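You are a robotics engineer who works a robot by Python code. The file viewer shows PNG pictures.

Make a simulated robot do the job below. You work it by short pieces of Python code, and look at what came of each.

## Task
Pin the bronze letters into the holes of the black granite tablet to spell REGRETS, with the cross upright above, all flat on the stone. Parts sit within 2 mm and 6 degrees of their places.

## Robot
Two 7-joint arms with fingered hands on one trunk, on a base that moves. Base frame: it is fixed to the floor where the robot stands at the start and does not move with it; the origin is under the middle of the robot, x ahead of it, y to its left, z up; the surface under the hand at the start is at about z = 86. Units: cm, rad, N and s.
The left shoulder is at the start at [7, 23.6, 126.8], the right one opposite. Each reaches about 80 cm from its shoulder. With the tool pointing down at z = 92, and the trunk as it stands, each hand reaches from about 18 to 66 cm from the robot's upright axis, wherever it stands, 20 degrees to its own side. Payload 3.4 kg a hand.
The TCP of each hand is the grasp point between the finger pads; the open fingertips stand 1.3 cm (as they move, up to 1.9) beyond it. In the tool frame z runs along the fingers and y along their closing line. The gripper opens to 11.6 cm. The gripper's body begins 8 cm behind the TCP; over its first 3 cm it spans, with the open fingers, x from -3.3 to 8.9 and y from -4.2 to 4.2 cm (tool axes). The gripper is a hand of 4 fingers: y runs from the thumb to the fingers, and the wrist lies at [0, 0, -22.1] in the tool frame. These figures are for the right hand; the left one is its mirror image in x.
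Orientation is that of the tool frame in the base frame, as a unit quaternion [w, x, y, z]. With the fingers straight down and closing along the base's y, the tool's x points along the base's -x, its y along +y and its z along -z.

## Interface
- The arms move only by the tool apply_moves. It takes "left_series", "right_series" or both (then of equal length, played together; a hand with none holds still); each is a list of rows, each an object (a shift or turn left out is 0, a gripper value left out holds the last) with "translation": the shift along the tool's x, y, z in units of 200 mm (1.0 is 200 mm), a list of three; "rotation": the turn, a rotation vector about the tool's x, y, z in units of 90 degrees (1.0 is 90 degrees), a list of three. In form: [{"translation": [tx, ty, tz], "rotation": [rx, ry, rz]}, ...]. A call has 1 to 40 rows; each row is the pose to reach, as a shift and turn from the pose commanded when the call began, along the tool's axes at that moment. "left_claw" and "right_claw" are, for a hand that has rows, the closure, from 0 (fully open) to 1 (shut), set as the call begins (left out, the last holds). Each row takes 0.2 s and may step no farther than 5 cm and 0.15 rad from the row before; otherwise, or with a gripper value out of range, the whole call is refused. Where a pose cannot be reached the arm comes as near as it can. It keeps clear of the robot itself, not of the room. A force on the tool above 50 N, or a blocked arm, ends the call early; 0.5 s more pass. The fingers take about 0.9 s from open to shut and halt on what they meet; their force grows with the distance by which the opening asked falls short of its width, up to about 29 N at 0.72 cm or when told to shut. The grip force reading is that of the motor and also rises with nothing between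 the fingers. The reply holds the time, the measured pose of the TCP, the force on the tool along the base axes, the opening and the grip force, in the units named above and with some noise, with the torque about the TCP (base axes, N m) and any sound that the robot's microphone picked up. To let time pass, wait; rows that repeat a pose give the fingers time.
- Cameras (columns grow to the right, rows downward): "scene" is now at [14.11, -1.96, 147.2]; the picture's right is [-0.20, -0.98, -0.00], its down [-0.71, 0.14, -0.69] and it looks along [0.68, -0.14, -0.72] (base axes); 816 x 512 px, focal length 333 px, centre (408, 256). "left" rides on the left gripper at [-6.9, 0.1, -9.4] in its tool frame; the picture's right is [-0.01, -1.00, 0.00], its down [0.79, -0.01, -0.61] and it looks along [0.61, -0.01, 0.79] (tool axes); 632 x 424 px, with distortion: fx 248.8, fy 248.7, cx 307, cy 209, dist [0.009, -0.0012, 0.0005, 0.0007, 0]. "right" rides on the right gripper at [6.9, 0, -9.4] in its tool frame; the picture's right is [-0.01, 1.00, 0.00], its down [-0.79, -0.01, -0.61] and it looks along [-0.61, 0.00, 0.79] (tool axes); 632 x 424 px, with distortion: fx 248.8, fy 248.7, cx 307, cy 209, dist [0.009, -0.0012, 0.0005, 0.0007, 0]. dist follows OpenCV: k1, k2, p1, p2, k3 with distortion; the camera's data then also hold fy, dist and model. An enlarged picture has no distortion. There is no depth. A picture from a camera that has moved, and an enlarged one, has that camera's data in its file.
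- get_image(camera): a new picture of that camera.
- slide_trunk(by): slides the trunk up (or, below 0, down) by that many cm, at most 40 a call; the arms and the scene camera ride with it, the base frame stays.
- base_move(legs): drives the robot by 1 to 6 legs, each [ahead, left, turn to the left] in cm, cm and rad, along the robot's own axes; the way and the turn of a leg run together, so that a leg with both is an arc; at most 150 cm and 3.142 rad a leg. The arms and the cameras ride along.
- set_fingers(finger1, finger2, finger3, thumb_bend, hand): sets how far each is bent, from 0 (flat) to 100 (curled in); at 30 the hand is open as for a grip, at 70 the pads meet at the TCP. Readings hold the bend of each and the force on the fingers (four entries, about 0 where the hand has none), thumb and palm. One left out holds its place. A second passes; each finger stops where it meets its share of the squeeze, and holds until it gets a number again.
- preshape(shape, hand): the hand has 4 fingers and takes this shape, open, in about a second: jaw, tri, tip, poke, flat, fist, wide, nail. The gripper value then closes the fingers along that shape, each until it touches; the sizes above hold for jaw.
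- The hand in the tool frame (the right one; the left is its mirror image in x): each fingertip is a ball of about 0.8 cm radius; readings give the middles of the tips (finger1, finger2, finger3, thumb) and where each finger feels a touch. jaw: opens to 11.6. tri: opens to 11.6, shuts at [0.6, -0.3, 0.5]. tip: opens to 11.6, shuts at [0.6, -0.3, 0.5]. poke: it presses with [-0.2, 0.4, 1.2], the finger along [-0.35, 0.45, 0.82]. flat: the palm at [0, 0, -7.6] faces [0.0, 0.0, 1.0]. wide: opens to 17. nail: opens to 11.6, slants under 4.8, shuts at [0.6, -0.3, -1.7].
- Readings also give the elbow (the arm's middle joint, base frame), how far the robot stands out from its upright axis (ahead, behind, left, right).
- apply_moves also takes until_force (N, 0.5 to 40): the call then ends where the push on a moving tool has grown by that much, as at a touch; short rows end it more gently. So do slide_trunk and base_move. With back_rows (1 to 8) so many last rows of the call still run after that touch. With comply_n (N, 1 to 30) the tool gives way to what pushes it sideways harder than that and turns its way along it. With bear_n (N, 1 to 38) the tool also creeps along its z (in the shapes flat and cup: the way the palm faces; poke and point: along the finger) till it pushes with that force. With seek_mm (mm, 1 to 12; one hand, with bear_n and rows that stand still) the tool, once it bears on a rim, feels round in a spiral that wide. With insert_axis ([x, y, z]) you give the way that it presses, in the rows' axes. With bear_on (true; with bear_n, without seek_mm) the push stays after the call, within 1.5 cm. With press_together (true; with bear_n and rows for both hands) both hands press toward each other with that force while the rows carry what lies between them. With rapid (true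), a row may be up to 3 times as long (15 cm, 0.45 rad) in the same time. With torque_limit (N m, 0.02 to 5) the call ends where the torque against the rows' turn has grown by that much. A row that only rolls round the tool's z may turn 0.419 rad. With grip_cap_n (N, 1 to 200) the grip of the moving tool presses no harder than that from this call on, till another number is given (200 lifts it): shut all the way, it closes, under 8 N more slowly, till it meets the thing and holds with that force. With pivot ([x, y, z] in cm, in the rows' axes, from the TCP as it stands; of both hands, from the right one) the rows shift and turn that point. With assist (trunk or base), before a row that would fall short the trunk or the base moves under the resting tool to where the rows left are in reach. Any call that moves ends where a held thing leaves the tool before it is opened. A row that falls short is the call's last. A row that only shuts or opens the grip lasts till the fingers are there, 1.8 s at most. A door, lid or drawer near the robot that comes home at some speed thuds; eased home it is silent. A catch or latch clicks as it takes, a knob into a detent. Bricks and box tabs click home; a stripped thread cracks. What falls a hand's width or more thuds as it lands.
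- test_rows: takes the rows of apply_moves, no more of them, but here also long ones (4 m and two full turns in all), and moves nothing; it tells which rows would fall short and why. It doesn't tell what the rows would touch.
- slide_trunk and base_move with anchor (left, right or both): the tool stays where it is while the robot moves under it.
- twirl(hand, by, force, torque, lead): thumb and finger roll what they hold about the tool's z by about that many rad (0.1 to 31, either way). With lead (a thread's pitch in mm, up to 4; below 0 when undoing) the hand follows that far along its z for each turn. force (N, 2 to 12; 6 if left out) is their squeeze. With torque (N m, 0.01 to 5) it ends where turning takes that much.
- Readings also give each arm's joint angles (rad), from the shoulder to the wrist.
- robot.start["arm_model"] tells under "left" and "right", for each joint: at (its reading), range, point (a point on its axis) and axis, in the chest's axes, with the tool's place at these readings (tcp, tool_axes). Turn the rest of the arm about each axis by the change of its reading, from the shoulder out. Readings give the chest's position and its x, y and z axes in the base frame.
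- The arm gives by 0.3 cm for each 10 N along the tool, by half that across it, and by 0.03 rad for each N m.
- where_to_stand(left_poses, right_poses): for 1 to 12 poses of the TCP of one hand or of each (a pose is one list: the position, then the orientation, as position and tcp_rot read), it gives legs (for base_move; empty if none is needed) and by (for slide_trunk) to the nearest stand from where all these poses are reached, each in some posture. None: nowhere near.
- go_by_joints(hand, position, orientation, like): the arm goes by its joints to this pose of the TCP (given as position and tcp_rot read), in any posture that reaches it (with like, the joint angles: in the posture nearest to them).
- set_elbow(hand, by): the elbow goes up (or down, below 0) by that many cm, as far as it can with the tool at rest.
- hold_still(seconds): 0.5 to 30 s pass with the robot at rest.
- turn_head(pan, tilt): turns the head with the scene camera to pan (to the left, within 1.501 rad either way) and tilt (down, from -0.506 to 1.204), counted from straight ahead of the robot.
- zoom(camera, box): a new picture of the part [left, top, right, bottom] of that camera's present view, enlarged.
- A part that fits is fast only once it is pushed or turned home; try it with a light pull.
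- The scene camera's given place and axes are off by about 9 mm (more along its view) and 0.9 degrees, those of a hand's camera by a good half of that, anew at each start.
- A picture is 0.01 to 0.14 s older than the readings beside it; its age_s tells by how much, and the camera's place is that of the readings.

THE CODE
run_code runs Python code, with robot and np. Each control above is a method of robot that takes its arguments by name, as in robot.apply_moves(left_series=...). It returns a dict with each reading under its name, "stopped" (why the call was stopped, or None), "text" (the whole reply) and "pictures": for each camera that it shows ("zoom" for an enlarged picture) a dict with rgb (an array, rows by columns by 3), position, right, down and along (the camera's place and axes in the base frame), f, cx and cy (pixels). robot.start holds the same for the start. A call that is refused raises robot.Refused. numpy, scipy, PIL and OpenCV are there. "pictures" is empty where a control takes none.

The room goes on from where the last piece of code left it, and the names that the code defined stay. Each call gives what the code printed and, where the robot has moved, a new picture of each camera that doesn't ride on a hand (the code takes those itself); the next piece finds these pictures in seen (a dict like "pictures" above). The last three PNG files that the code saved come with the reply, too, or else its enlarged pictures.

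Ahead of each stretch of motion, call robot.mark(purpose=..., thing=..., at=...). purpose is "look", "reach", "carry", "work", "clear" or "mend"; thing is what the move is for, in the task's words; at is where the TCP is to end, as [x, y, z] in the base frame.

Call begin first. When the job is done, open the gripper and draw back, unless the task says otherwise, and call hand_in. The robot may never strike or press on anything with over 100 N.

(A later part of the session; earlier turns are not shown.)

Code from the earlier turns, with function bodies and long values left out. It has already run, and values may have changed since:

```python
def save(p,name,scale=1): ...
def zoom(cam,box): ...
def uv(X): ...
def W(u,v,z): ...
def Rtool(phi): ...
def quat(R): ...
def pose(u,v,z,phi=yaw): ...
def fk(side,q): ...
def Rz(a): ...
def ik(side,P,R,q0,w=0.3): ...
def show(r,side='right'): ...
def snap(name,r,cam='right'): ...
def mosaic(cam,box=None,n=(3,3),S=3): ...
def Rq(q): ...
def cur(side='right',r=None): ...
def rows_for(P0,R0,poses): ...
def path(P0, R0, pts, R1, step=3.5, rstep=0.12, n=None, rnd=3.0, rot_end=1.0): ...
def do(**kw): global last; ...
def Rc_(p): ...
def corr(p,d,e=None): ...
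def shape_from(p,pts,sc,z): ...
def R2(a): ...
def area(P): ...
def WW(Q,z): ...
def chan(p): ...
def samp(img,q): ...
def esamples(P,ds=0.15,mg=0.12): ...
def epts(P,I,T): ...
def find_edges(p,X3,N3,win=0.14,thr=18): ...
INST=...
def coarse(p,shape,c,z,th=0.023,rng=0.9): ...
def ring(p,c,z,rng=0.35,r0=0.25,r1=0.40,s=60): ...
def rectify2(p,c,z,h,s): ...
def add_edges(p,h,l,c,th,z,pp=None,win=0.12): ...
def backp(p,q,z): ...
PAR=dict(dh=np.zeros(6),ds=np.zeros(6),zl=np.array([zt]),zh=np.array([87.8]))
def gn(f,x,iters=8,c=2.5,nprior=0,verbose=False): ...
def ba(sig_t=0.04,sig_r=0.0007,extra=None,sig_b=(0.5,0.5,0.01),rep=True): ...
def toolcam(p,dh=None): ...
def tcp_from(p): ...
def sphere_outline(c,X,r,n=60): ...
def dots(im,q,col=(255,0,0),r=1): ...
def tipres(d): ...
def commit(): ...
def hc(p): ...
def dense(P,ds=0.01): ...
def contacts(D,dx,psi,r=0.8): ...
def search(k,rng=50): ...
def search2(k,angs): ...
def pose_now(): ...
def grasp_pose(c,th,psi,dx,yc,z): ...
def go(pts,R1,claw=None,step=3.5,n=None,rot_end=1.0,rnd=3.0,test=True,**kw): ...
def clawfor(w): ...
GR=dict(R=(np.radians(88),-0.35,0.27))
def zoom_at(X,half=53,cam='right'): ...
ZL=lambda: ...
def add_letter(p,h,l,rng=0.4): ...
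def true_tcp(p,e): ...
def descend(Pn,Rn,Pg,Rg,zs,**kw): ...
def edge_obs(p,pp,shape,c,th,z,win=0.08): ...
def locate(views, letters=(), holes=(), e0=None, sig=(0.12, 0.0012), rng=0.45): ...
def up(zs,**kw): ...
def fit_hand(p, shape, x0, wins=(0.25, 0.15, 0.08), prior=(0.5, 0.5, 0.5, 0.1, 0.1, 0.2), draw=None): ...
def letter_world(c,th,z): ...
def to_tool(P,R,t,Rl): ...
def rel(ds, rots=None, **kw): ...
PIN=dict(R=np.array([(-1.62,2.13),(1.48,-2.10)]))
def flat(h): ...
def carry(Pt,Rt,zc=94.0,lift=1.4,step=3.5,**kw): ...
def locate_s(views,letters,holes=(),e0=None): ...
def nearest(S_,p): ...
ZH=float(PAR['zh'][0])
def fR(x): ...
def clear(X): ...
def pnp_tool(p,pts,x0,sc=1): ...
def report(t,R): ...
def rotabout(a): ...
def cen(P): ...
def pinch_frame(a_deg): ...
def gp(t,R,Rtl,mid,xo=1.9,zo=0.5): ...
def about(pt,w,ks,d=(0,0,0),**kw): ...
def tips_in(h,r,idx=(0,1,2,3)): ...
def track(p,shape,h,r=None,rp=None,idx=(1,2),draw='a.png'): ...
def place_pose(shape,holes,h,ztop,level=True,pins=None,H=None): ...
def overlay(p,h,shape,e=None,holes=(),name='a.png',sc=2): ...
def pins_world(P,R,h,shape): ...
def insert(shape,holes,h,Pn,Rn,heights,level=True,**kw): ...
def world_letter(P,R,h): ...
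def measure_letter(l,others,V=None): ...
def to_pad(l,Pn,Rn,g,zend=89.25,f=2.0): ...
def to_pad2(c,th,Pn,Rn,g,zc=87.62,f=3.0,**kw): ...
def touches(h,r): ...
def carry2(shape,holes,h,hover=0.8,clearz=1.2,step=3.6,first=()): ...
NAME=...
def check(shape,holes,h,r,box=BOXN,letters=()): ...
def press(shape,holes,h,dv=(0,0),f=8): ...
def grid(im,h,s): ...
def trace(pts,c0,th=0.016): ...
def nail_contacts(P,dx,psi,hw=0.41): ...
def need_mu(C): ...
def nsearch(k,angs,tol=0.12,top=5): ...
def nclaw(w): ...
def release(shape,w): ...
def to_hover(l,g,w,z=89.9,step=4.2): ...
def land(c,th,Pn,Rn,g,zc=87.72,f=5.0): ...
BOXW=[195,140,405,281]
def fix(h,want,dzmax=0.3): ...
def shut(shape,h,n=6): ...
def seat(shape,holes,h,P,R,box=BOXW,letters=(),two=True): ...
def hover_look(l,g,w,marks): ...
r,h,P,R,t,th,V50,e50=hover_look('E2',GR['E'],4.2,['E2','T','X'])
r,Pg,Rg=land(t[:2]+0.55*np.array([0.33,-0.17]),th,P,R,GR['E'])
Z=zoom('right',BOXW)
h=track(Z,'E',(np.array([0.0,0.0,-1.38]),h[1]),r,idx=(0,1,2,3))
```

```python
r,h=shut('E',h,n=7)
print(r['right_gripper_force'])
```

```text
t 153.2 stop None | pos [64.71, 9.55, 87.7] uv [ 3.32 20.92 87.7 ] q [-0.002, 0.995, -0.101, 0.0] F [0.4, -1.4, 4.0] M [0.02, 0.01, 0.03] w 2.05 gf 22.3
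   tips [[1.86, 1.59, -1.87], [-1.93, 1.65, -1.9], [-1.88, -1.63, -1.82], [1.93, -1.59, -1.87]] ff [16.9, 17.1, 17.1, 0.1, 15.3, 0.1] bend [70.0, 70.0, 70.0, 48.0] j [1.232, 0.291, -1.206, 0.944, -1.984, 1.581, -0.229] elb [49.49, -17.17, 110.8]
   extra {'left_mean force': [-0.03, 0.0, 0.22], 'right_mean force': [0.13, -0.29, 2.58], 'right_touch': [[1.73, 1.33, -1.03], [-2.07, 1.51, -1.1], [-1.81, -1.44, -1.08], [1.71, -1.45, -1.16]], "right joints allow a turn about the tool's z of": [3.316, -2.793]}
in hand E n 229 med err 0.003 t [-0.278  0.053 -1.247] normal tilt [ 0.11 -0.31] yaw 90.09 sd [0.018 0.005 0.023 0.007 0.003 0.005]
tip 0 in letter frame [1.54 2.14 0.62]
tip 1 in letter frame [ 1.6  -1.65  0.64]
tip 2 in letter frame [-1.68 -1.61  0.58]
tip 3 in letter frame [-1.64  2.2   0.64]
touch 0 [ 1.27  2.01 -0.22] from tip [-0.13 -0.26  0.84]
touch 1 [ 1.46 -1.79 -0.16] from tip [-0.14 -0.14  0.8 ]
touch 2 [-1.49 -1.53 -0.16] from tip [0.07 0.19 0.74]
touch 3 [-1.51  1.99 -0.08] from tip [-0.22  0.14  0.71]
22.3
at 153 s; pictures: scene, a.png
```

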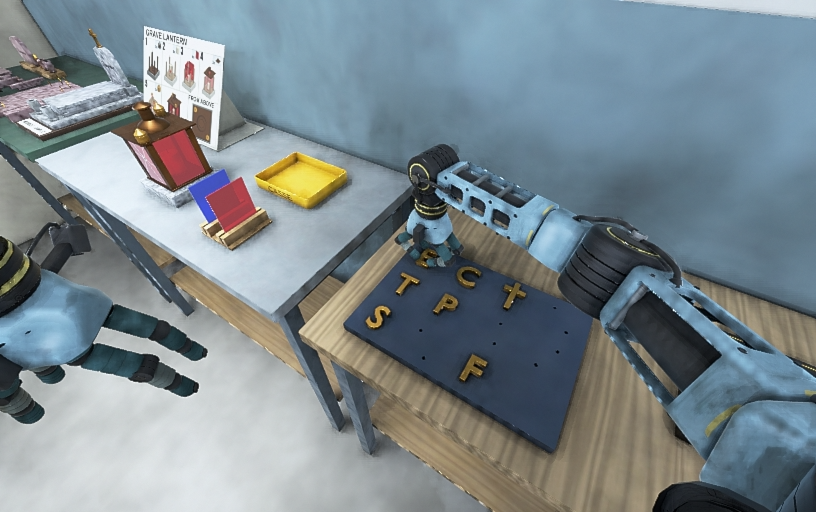

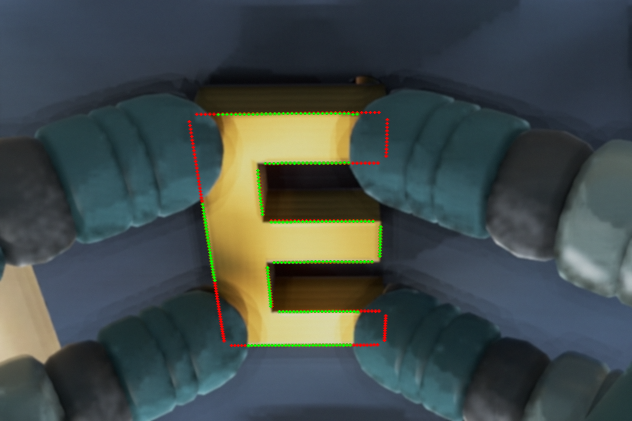

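```python
r=carry2('E',['t5','b5'],h,hover=0.9,first=(0.2,0.55,0.9,1.3,1.75),step=4.0)
h,P,R,e,V51=check('E',['t5','b5'],h,r,BOXW);e51=e;touches(h,r);tips_in(h,r)
```

```text
t 160.7 stop None | pos [50.15, -63.58, 89.79] uv [77.87 22.44 89.79] q [-0.001, 0.995, -0.098, 0.001] F [0.0, 0.6, -1.7] M [-0.01, 0.01, 0.01] w 1.97 gf 22.2
   tips [[1.92, 1.7, -1.85], [-1.93, 1.65, -1.9], [-1.88, -1.63, -1.82], [1.93, -1.59, -1.87]] ff [13.1, 15.1, 14.8, 0.0, 13.3, 0.0] bend [70.0, 70.0, 70.0, 48.0] j [1.042, 2.267, -1.71, 1.538, -1.166, 1.052, -1.691] elb [25.54, -52.64, 126.09]
   extra {'right_touch': [[1.82, 1.38, -0.97], [-2.17, 1.5, -1.0], [-1.9, -1.38, -1.02], [1.6, -1.4, -1.11]], "right joints allow a turn about the tool's z of": [5.934, -1.396]}
in hand E n 227 med err 0.004 t [-0.265  0.073 -1.162] normal tilt [0.38 0.69] yaw 90.53 sd [0.018 0.005 0.023 0.007 0.003 0.005]
locate [] ['t7', 't6', 'c2', 't5'] e [-0.107  0.213  0.087 -0.     0.    -0.   ] rms 0.55 tcp [77.56  22.185 89.989] sd [0.018 0.019 0.016]
pins - holes [[0.1, -0.19, 0.82], [0.07, -0.17, 0.88]]
touch 0 [ 1.29  2.1  -0.16] from tip [-0.1  -0.32  0.88]
touch 1 [ 1.45 -1.89 -0.16] from tip [-0.24 -0.15  0.9 ]
touch 2 [-1.44 -1.65 -0.17] from tip [-0.02  0.25  0.8 ]
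touch 3 [-1.49  1.85 -0.06] from tip [-0.33  0.19  0.76]
tip 0 in letter frame [1.6  2.2  0.72]
tip 1 in letter frame [ 1.58 -1.66  0.75]
tip 2 in letter frame [-1.7  -1.64  0.63]
tip 3 in letter frame [-1.69  2.17  0.7 ]
at 161 s; pictures: scene, a.png, b.png
```

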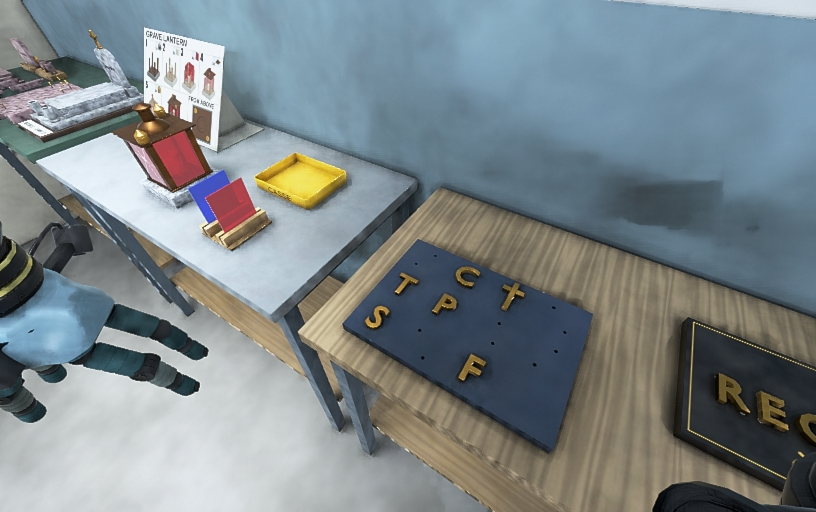

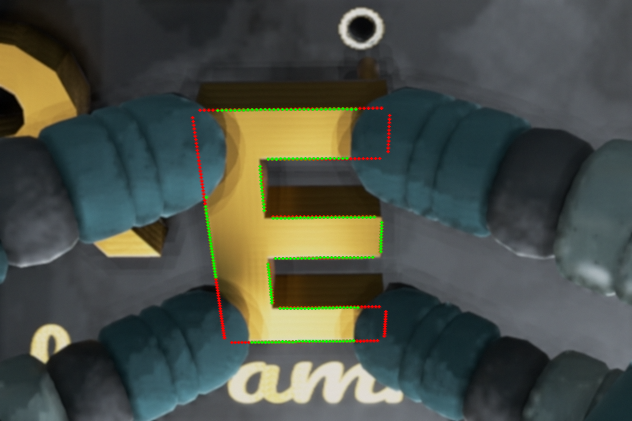

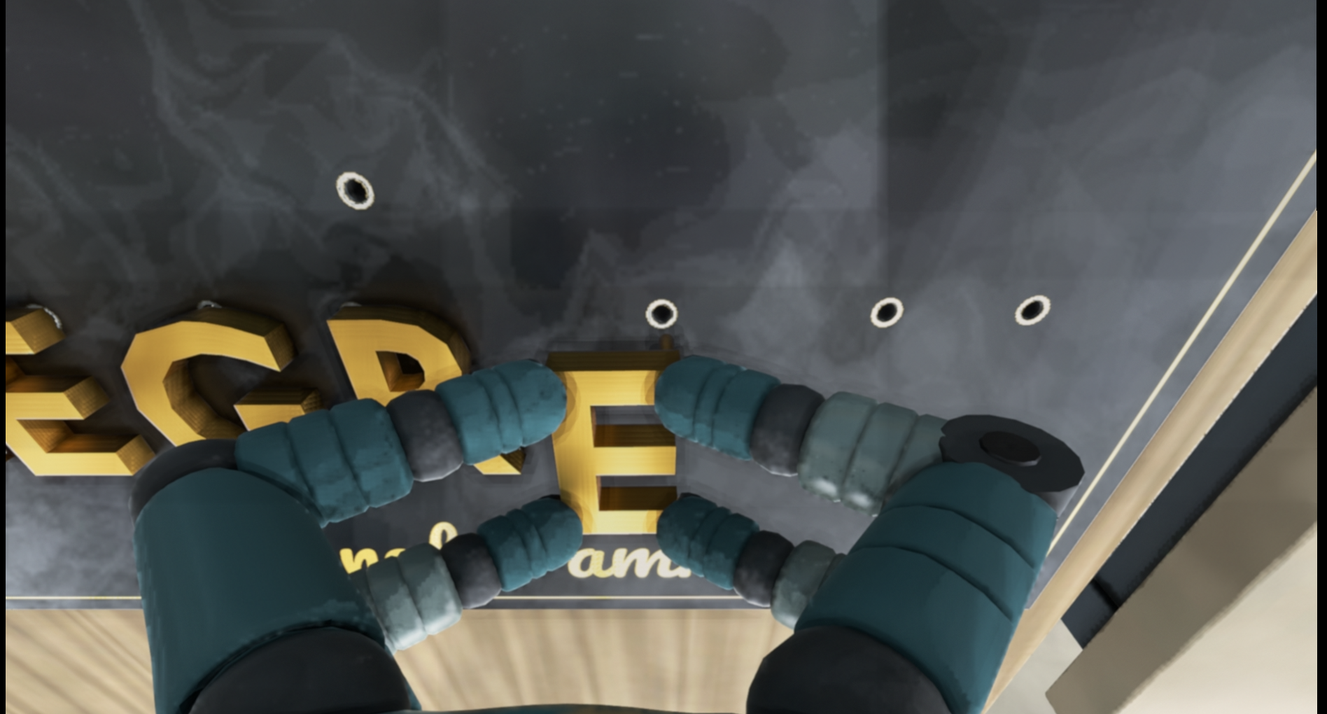

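```python
r,h,P,R,t=seat('E',['t5','b5'],h,P,R)
```

```text
t 161.7 stop None | pos [50.24, -63.3, 89.28] uv [77.58 22.47 89.28] q [0.003, 0.996, -0.093, 0.003] F [0.5, -0.2, -0.7] M [0.01, 0.02, 0.0] w 1.97 gf 22.1
   tips [[1.92, 1.7, -1.85], [-1.93, 1.65, -1.9], [-1.88, -1.63, -1.82], [1.93, -1.59, -1.87]] ff [13.1, 15.0, 14.9, 0.0, 13.3, 0.0] bend [70.0, 70.0, 70.0, 48.0] j [1.038, 2.26, -1.721, 1.548, -1.176, 1.031, -1.684] elb [24.9, -52.72, 125.94]
   extra {'right_touch': [[1.88, 1.3, -1.0], [-2.08, 1.54, -1.0], [-1.88, -1.44, -1.01], [1.61, -1.43, -1.04]], "right joints allow a turn about the tool's z of": [5.934, -1.396]}
in hand E n 227 med err 0.004 t [-0.263  0.073 -1.166] normal tilt [0.35 0.72] yaw 90.54 sd [0.018 0.005 0.023 0.007 0.003 0.005]
locate [] ['t7', 't6', 'c2', 't5'] e [-0.078  0.316  0.146 -0.     0.    -0.001] rms 0.4 tcp [77.371 22.225 89.467] sd [0.017 0.019 0.016]
pins - holes [[-0.1, -0.13, 0.32], [-0.09, -0.14, 0.35]]
t 164.8 stop stopped in row 13 (right hand): the force on the tool changed by as much as was asked; the commanded pose now lies on the row's line, as far along as the tool got | pos [50.29, -63.42, 87.68] uv [77.69 22.55 87.68] q [0.006, 0.995, -0.097, 0.003] F [-0.8, -2.8, -0.4] M [0.01, 0.02, 0.02] w 1.99 gf 22.1
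   tips [[1.92, 1.7, -1.85], [-1.93, 1.65, -1.9], [-1.88, -1.63, -1.82], [1.93, -1.59, -1.87]] ff [13.8, 17.3, 15.1, 0.0, 13.0, 0.0] bend [70.0, 70.0, 70.0, 48.0] j [1.04, 2.229, -1.761, 1.532, -1.18, 0.986, -1.672] elb [26.14, -52.48, 125.25]
   extra {'right_touch': [[1.75, 1.39, -0.99], [-2.13, 1.53, -1.02], [-1.84, -1.4, -1.13], [1.57, -1.4, -1.11]], "right joints allow a turn about the tool's z of": [5.934, -1.396], 'stopped in row 13 (right hand)': "the force on the tool changed by as much as was asked; the commanded pose now lies on the row's line, as far along as the tool got"}
in hand E n 196 med err 0.003 t [-0.257  0.079 -1.179] normal tilt [0.52 0.61] yaw 90.58 sd [0.018 0.005 0.023 0.007 0.004 0.005]
locate [] ['t7', 't6', 'b6', 'c2'] e [-0.133  0.345  0.161  0.     0.    -0.   ] rms 0.31 tcp [77.42  22.354 87.834] sd [0.016 0.018 0.014]
pins - holes [[-0.02, -0.01, -1.29], [-0.04, 0.0, -1.28]]
letter at [77.49  22.091 89.013] yaw 0.82 tilt [-0.14  0.12]
at 165 s; pictures: scene, a.png, b.png
```

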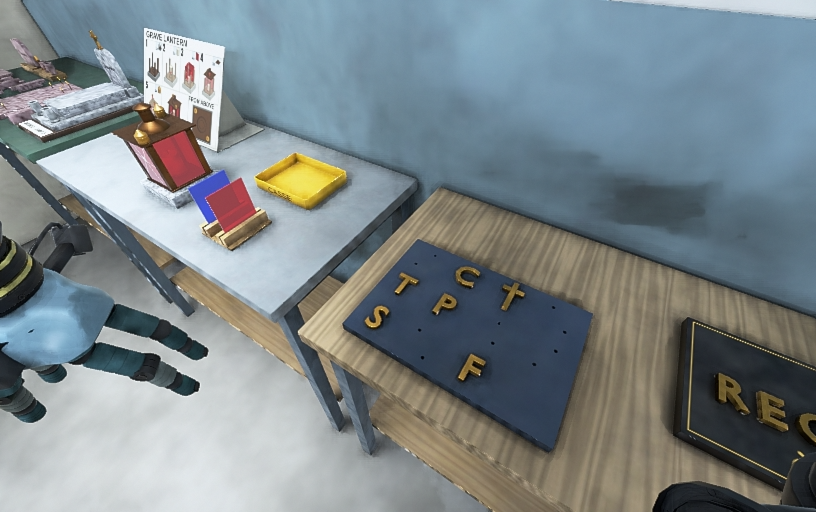

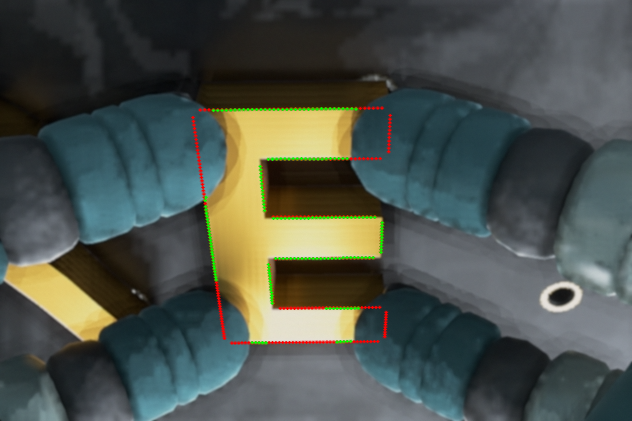

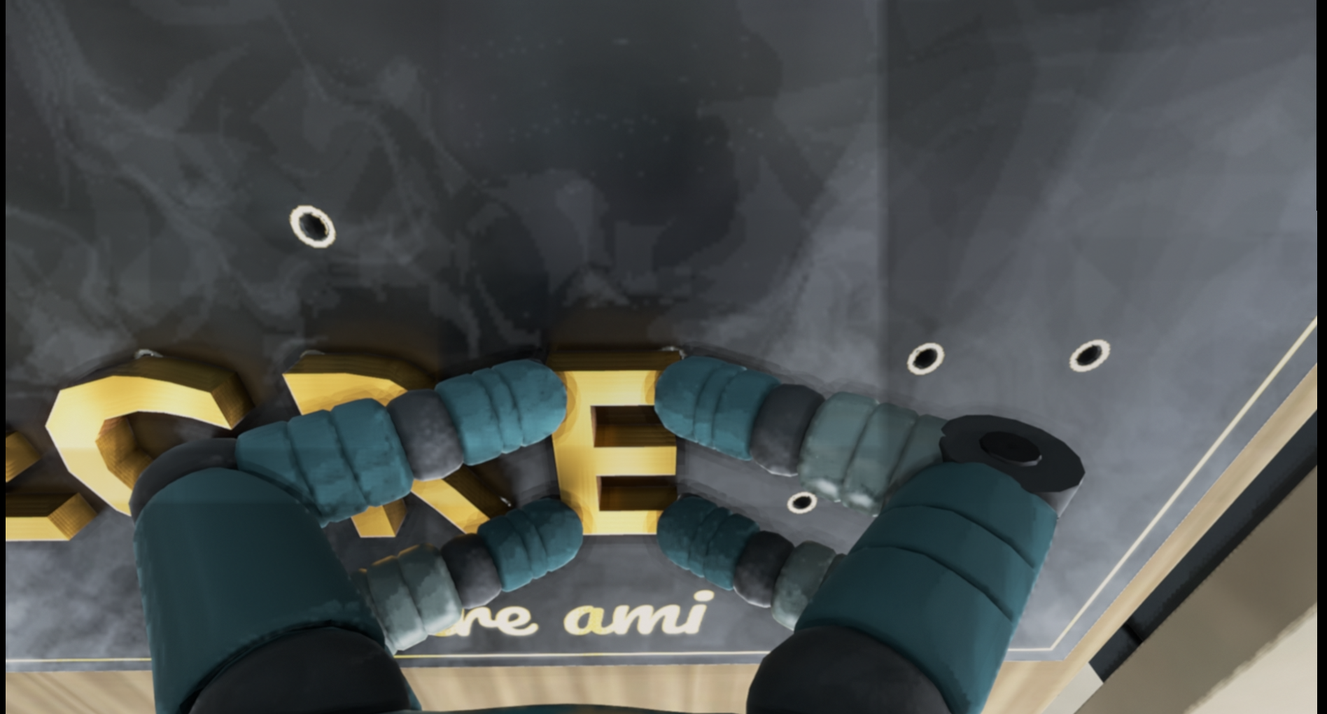

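```python
Za=zoom('right',[240,200,346,271]);save(Za,'a.png',2)
print(robot.start.keys())
print(robot.start['text'][:3000])
```

```text
dict_keys(['stopped', 'text', 'time', 'left_position', 'left_tcp_rot', 'left_contact_force', 'left_moment', 'left_grip_width', 'left_gripper_force', 'left_shape', 'left_bend', 'left_finger forces', 'left_fingertips', 'left_joint angles', 'left_elbow', 'right_position', 'right_tcp_rot', 'right_contact_force', 'right_moment', 'right_grip_width', 'right_gripper_force', 'right_shape', 'right_bend', 'right_finger forces', 'right_fingertips', 'right_joint angles', 'right_elbow', 'trunk travel left (down, up)', 'robot x, y, heading', 'stands out', 'chest position', 'chest axes', 'head pan, tilt', 'pictures', 'arm_model'])
time: 0.0
left_position: [48.26, 2.11, 116.58]
left_tcp_rot: [0.0, 0.0, 1.0, 0.0]
left_contact_force: [-0.4, 0.4, -0.1]
left_moment: [0.0, 0.01, 0.0]
left_grip_width: 11.57
left_gripper_force: 0.0
left_shape: jaw
left_bend: [30.0, 30.0, 30.0, 30.0]
left_finger forces: [0.0, 0.0, 0.1, 0.0, 0.0, 0.0]
left_fingertips: [[-1.88, 6.58, 0.48], [1.93, 6.58, 0.52], [1.92, -6.57, 0.48], [-1.83, -6.65, 0.56]]
left_joint angles: [1.696, 0.264, -1.363, 1.408, -1.489, 1.826, -0.403]
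left_elbow: [33.75, 27.92, 130.85]
right_position: [32.72, -34.54, 115.12]
right_tcp_rot: [-0.001, 0.0, 1.0, 0.0]
right_contact_force: [1.0, -0.5, 0.0]
right_moment: [-0.01, 0.0, 0.0]
right_grip_width: 11.59
right_gripper_force: 0.1
right_shape: jaw
right_bend: [30.0, 30.0, 30.0, 30.0]
right_finger forces: [0.1, 0.0, 0.1, 0.0, 0.1, 0.1]
right_fingertips: [[1.95, 6.65, 0.47], [-1.82, 6.62, 0.44], [-1.93, -6.61, 0.47], [1.83, -6.55, 0.47]]
right_joint angles: [0.538, 1.782, -0.218, 2.279, -1.22, 1.695, 2.222]
right_elbow: [6.85, -50.59, 132.69]
trunk travel left (down, up): [-77.5, 16.5]
robot x, y, heading: [-0.12, 0.24, -0.002]
stands out: [57.8, 26.3, 34.7, 57.8]
chest position: [0.18, -0.19, 126.85]
chest axes: [[1.0, 0.0, -0.0023], [0.0, 1.0, 0.0013], [0.0023, -0.0013, 1.0]]
head pan, tilt: [-0.199, 0.801]
at 165 s; pictures: a.png
```

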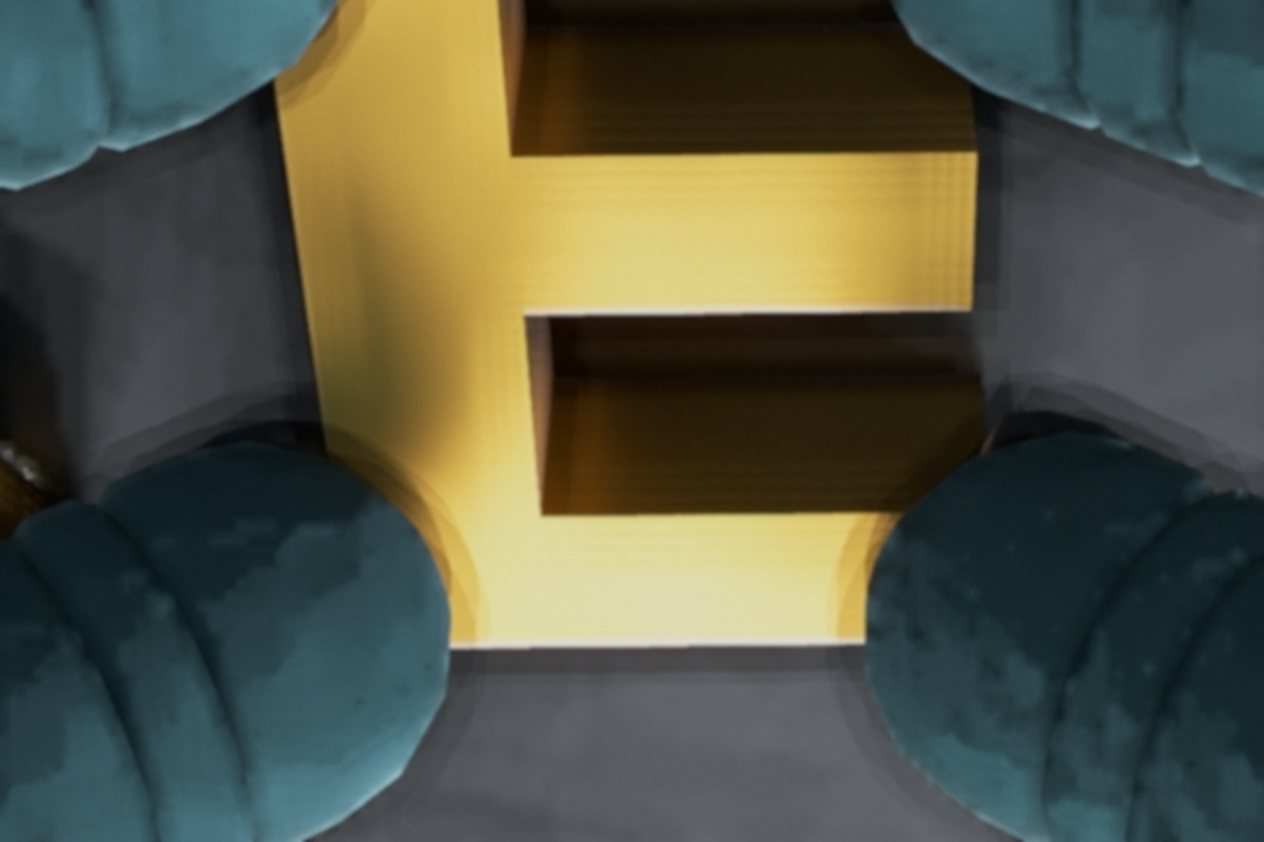

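```python
PIN['T']=np.array([[1.75,2.11],[-0.2,-2.11]]);GR['T']=(np.pi/2,0.02,0.0)
r=release('E',3.5)
r,h,P,R,t,th,V52,e52=hover_look('T',GR['T'],4.76,['T','S','X'])
```

```text
t 166.8 stop None | pos [50.13, -63.23, 89.9] uv [77.54 22.35 89.9 ] q [0.007, 0.995, -0.097, 0.004] F [-0.3, 0.5, -0.5] M [0.0, -0.01, 0.02] w 3.39 gf 0.1
   tips [[1.85, 2.57, -1.63], [-1.91, 2.52, -1.62], [-1.91, -2.43, -1.74], [1.84, -2.49, -1.75]] ff [0.0, 0.0, 0.0, 0.1, 0.1, 0.1] bend [62.0, 62.0, 61.0, 48.0] j [1.018, 2.272, -1.7, 1.566, -1.175, 1.028, -1.667] elb [25.24, -52.25, 126.46]
   extra {"right joints allow a turn about the tool's z of": [5.934, -1.396]}
t 172.9 stop None | pos [55.55, 11.12, 89.76] uv [ 3.76 11.63 89.76] q [0.002, 0.995, -0.098, 0.003] F [-0.1, -0.8, 0.5] M [0.02, 0.01, -0.01] w 4.78 gf 0.0
   tips [[1.85, 2.78, -1.38], [-1.88, 2.94, -1.35], [-1.85, -2.86, -1.38], [1.92, -2.91, -1.47]] ff [0.0, 0.1, 0.0, 0.0, 0.0, 0.0] bend [58.0, 58.0, 58.0, 48.0] j [1.145, 0.332, -1.157, 1.354, -2.03, 1.726, 0.077] elb [49.27, -18.8, 108.73]
   extra {"right joints allow a turn about the tool's z of": [3.142, -3.142]}
   cam-tcp uv [ 3.847 11.772 89.579] err [ 0.075 -0.11  -0.321] rot err [-0.31 -0.11  0.26]
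locate [('T', 159), ('S', 135)] [] e [-0.095 -0.181  0.239  0.     0.001 -0.001] rms 0.27 tcp [ 4.037 11.708 89.826] sd [0.011 0.016 0.025]
in hand T n 262 med err 0.004 t [ 0.131 -0.272  0.789] normal tilt [0.51 0.17] yaw 90.13 sd [0.012 0.003 0.019 0.006 0.003 0.002]
letter at [ 3.766 11.836 89.036] yaw 0.97 tilt [-0.12  0.4 ]
at 173 s; pictures: scene, a.png, b.png
```

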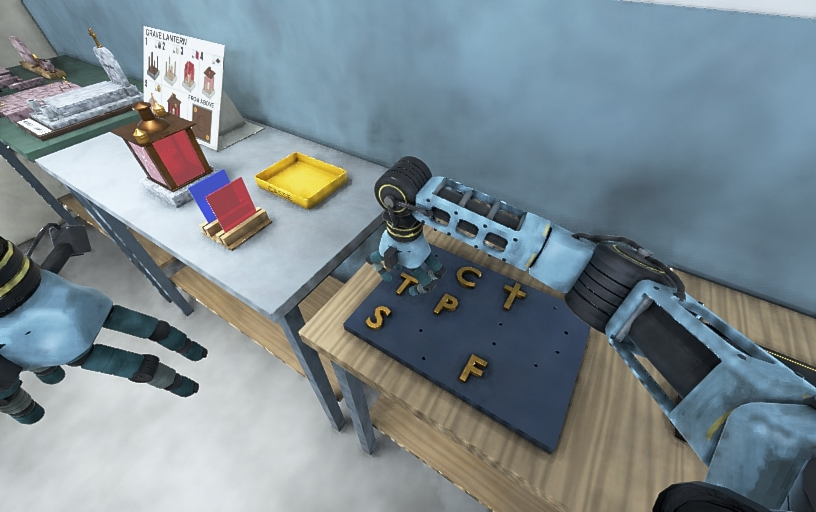

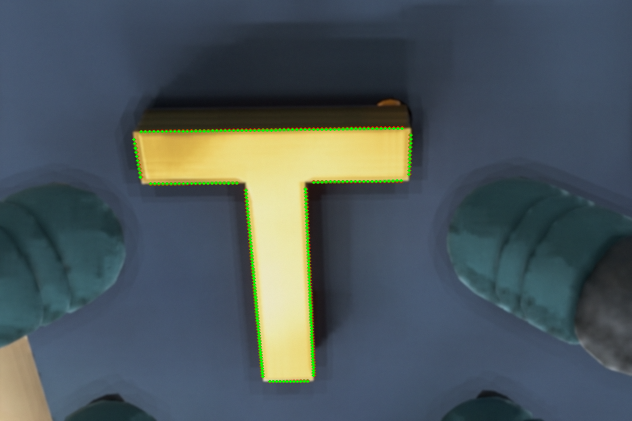

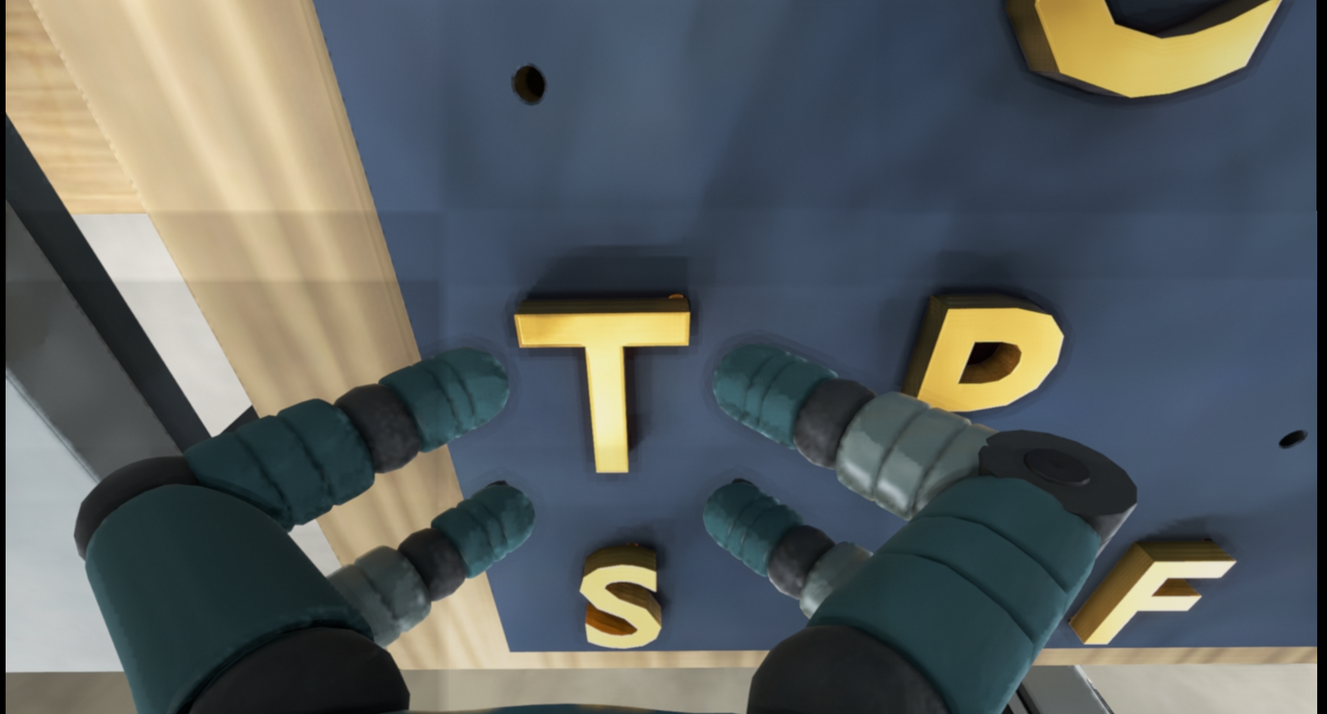

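```python
r,Pg,Rg=land(t[:2]+0.55*np.array([0.075,-0.11])+np.array([0,-0.18]),th,P,R,GR['T'],zc=87.6)
Z=zoom('right',BOXW);h=track(Z,'T',(np.array([0.0,0.0,-1.38]),h[1]),r,idx=(0,1,2,3))
```

```text
t 174.9 stop None | pos [55.57, 11.15, 87.57] uv [ 3.73 11.65 87.57] q [-0.001, 0.995, -0.098, 0.0] F [0.8, 0.1, 3.9] M [-0.02, -0.02, 0.01] w 4.78 gf 0.0
   tips [[1.93, 2.77, -1.41], [-1.88, 2.86, -1.34], [-1.85, -2.86, -1.38], [1.92, -2.91, -1.47]] ff [1.7, 1.4, 0.1, 0.1, 1.8, 0.1] bend [58.0, 58.0, 58.0, 48.0] j [1.114, 0.328, -1.176, 1.33, -2.049, 1.674, 0.063] elb [48.94, -18.86, 107.76]
   extra {'right_touch': [[1.88, 2.83, -0.38], [-1.94, 2.84, -0.41], None, [1.61, -2.83, -0.48]], "right joints allow a turn about the tool's z of": [3.316, -3.142]}
in hand T n 258 med err 0.003 t [ 0.092 -0.105 -1.268] normal tilt [1.   0.14] yaw 91.38 sd [0.014 0.003 0.018 0.005 0.003 0.002]
tip 0 in letter frame [2.83 1.9  0.18]
tip 1 in letter frame [ 3.01 -1.9   0.04]
tip 2 in letter frame [-2.71 -2.01  0.07]
tip 3 in letter frame [-2.85  1.76  0.23]
at 175 s; pictures: scene, a.png
```

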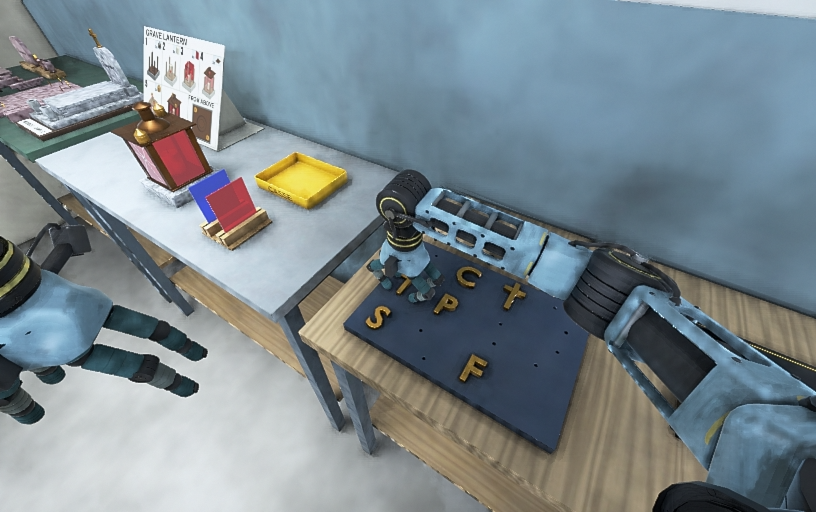

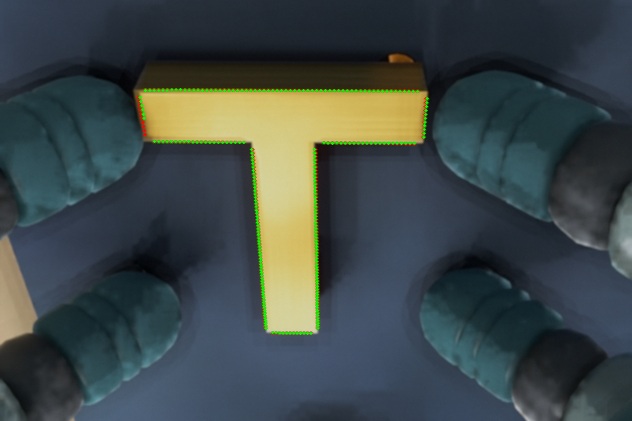

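```python
r,h=shut('T',h,n=9)
```

```text
t 177.4 stop None | pos [55.65, 11.32, 87.6] uv [ 3.55 11.69 87.6 ] q [-0.002, 0.995, -0.098, 0.002] F [0.6, 1.0, 9.2] M [-0.03, -0.23, 0.01] w 1.98 gf 21.7
   tips [[1.89, 2.07, -1.88], [-1.93, 0.64, -1.82], [-1.92, -0.75, -1.77], [1.91, -2.17, -1.77]] ff [24.6, 13.0, 14.7, 0.0, 20.5, 0.1] bend [66.0, 76.0, 75.0, 48.0] j [1.115, 0.326, -1.176, 1.33, -2.051, 1.674, 0.065] elb [49.09, -18.6, 107.88]
   extra {'left_mean force': [0.02, 0.12, -0.07], 'right_mean force': [0.27, 0.58, 4.29], 'right_touch': [[1.84, 1.98, -1.02], [-1.78, 0.37, -1.05], [-1.95, -0.45, -1.08], [2.22, -2.08, -0.88]], "right joints allow a turn about the tool's z of": [3.316, -3.142]}
in hand T n 176 med err 0.001 t [ 0.074 -0.032 -1.144] normal tilt [ 1.16 -0.4 ] yaw 90.23 sd [0.053 0.008 0.059 0.01  0.026 0.005]
tip 0 in letter frame [2.1  1.81 0.76]
tip 1 in letter frame [ 0.68 -2.01  0.63]
tip 2 in letter frame [-0.71 -2.01  0.59]
tip 3 in letter frame [-2.14  1.81  0.68]
touch 0 [ 2.    1.78 -0.1 ] from tip [-0.05 -0.09  0.86]
touch 1 [ 0.41 -1.85 -0.13] from tip [ 0.15 -0.27  0.77]
touch 2 [-0.41 -2.02 -0.1 ] from tip [-0.03  0.3   0.69]
touch 3 [-2.06  2.14 -0.21] from tip [0.31 0.09 0.89]
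at 177 s; pictures: scene, a.png
```

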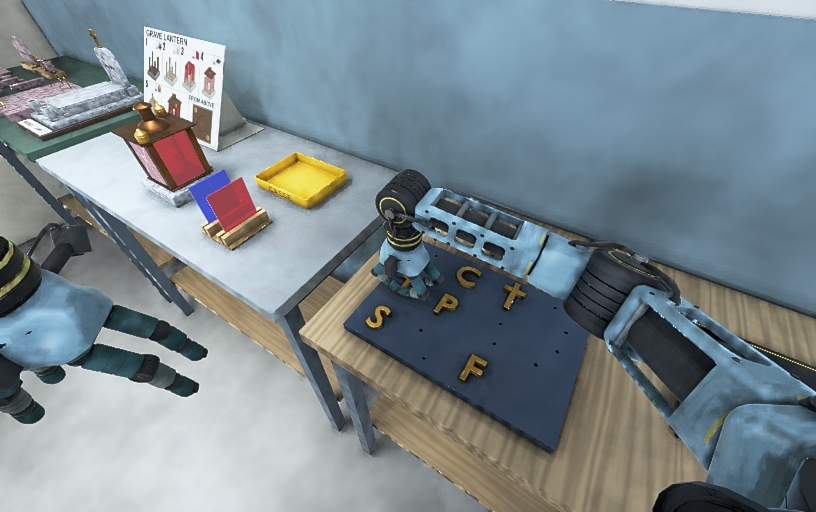

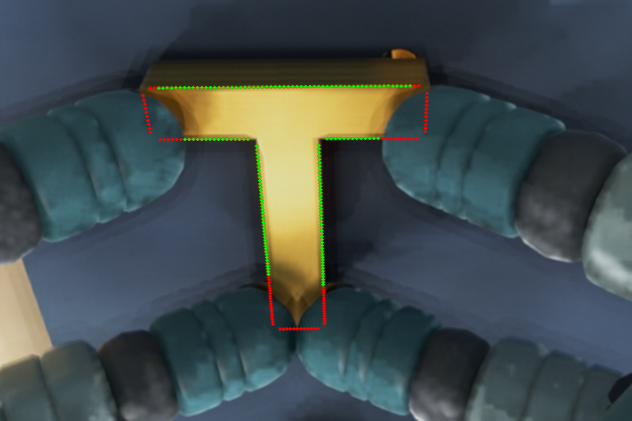

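```python
Pt=place_pose('T',['t6','b6'],h,ZH+0.85)[0];robot.mark(purpose='carry',thing=NAME['T'],at=[float(x) for x in Pt])
r=rel([[0,0,.2],[0,0,.55],[0,0,.95],[0,0,1.4],[0,0,1.7]])
Z=zoom('right',BOXW);h=track(Z,'T',h,r,idx=(0,1,2,3));touches(h,r)
Zp=zoom('right',[255,125,361,196]);overlay(Zp,h,'T',name='b.png',sc=2)
```

```text
t 178.8 stop None | pos [55.58, 11.26, 88.94] uv [ 3.62 11.63 88.94] q [-0.002, 0.995, -0.099, 0.0] F [-0.4, 0.4, -0.9] M [-0.01, 0.03, -0.02] w 1.88 gf 22.7
   tips [[1.89, 2.07, -1.88], [-1.99, 0.84, -1.94], [-1.92, -0.75, -1.77], [1.96, -2.14, -1.65]] ff [15.4, 15.8, 16.2, 0.0, 13.8, 0.0] bend [65.0, 76.0, 75.0, 48.0] j [1.134, 0.33, -1.166, 1.346, -2.033, 1.702, 0.072] elb [48.91, -18.76, 108.3]
   extra {'right_touch': [[2.03, 2.01, -0.93], [-1.82, 0.35, -1.15], [-1.89, -0.52, -1.09], [2.21, -2.01, -0.98]], "right joints allow a turn about the tool's z of": [3.316, -3.142]}
in hand T n 170 med err 0.002 t [ 0.102 -0.029 -1.04 ] normal tilt [-0.06 -1.81] yaw 90.44 sd [0.052 0.008 0.059 0.01  0.025 0.005]
tip 0 in letter frame [2.11 1.8  0.77]
tip 1 in letter frame [ 0.91 -2.08  0.87]
tip 2 in letter frame [-0.68 -2.03  0.75]
tip 3 in letter frame [-2.11  1.84  0.67]
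touch 0 [ 2.02  1.94 -0.18] from tip [ 0.14 -0.06  0.95]
touch 1 [ 0.4  -1.92  0.1 ] from tip [ 0.17 -0.49  0.79]
touch 2 [-0.47 -2.    0.07] from tip [0.03 0.23 0.68]
touch 3 [-2.    2.09  0.  ] from tip [0.25 0.13 0.67]
at 179 s; pictures: scene, a.png, b.png
```

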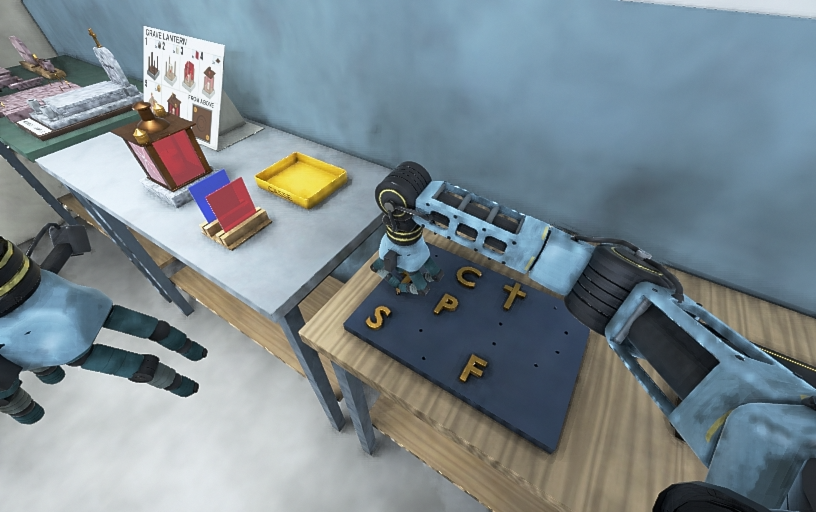

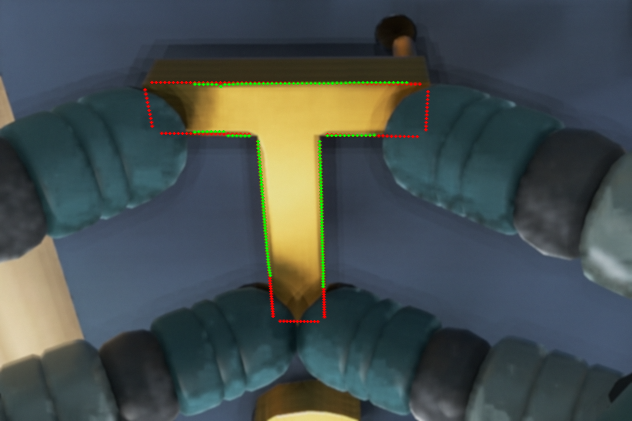

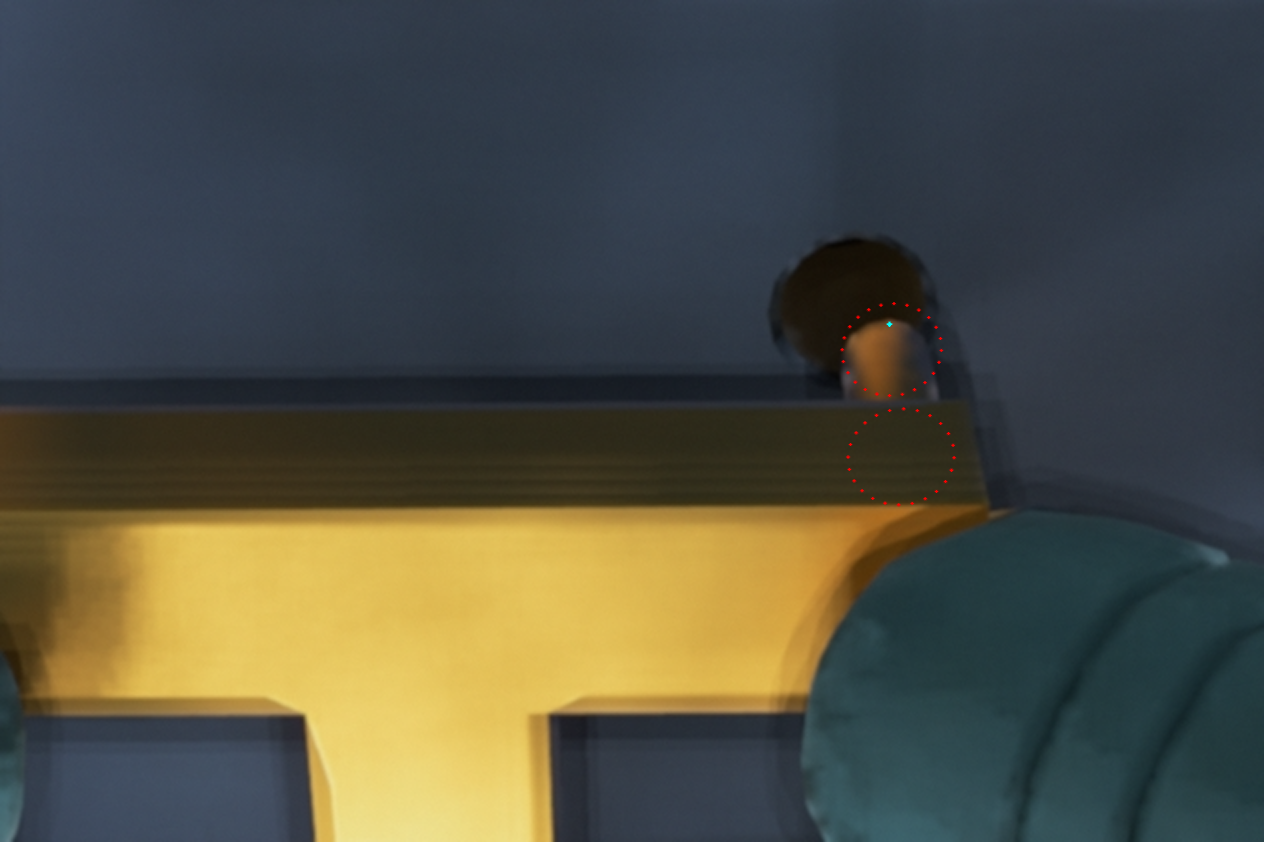

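```python
top=np.array([1.735,2.11]);PIN['T']=np.array([top,top-R2(-0.0157)@(PAR['Ht6']-PAR['Hb6'])]);print(PIN['T'])
r=carry2('T',['t6','b6'],h,hover=0.9,first=(0.35,),step=4.0)
h,P,R,e,V53=check('T',['t6','b6'],h,r,BOXW);e53=e;touches(h,r);tips_in(h,r)
overlay(zoom('right',[255,125,361,196]),h,'T',e=e,holes=['t6'],name='c.png',sc=1)
```

```text
[[ 1.735  2.11 ]
 [-0.226 -2.11 ]]
t 185.6 stop None | pos [48.24, -67.78, 90.31] uv [82.39 21.48 90.31] q [-0.016, 0.995, -0.098, -0.001] F [-0.4, -0.5, 0.0] M [0.0, 0.01, 0.0] w 1.76 gf 22.1
   tips [[1.9, 2.15, -1.62], [-1.92, 0.78, -1.92], [-1.91, -0.76, -1.91], [1.88, -2.18, -1.69]] ff [10.9, 17.7, 19.3, 0.1, 9.6, 0.0] bend [66.0, 76.0, 75.0, 48.0] j [1.075, 2.244, -1.773, 1.34, -1.056, 1.108, -1.895] elb [25.41, -52.88, 125.42]
   extra {'right_touch': [[1.9, 1.95, -0.78], [-1.98, 0.4, -1.18], [-1.91, -0.47, -1.0], [2.29, -2.11, -0.75]], "right joints allow a turn about the tool's z of": [5.934, -1.047]}
in hand T n 154 med err 0.001 t [ 0.08  -0.056 -0.951] normal tilt [ 5.31 -0.94] yaw 89.91 sd [0.053 0.008 0.061 0.014 0.034 0.006]
locate [] ['t7', 't6', 'c2'] e [-0.097  0.263  0.044  0.     0.    -0.001] rms 0.35 tcp [82.163 21.397 90.373] sd [0.019 0.02  0.018]
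pins - holes [[-0.35, -0.89, 0.8], [-0.32, -0.88, 1.24]]
touch 0 [ 2.01  1.83 -0.03] from tip [ 0.   -0.2   0.84]
touch 1 [ 0.46 -2.07  0.03] from tip [-0.06 -0.38  0.74]
touch 2 [-0.42 -1.99 -0.13] from tip [0.   0.29 0.91]
touch 3 [-2.05  2.22  0.04] from tip [0.41 0.07 0.94]
tip 0 in letter frame [2.22 1.75 0.8 ]
tip 1 in letter frame [ 0.85 -2.08  0.77]
tip 2 in letter frame [-0.69 -2.07  0.78]
tip 3 in letter frame [-2.11  1.72  0.94]
at 186 s; pictures: scene, a.png, b.png, c.png
```

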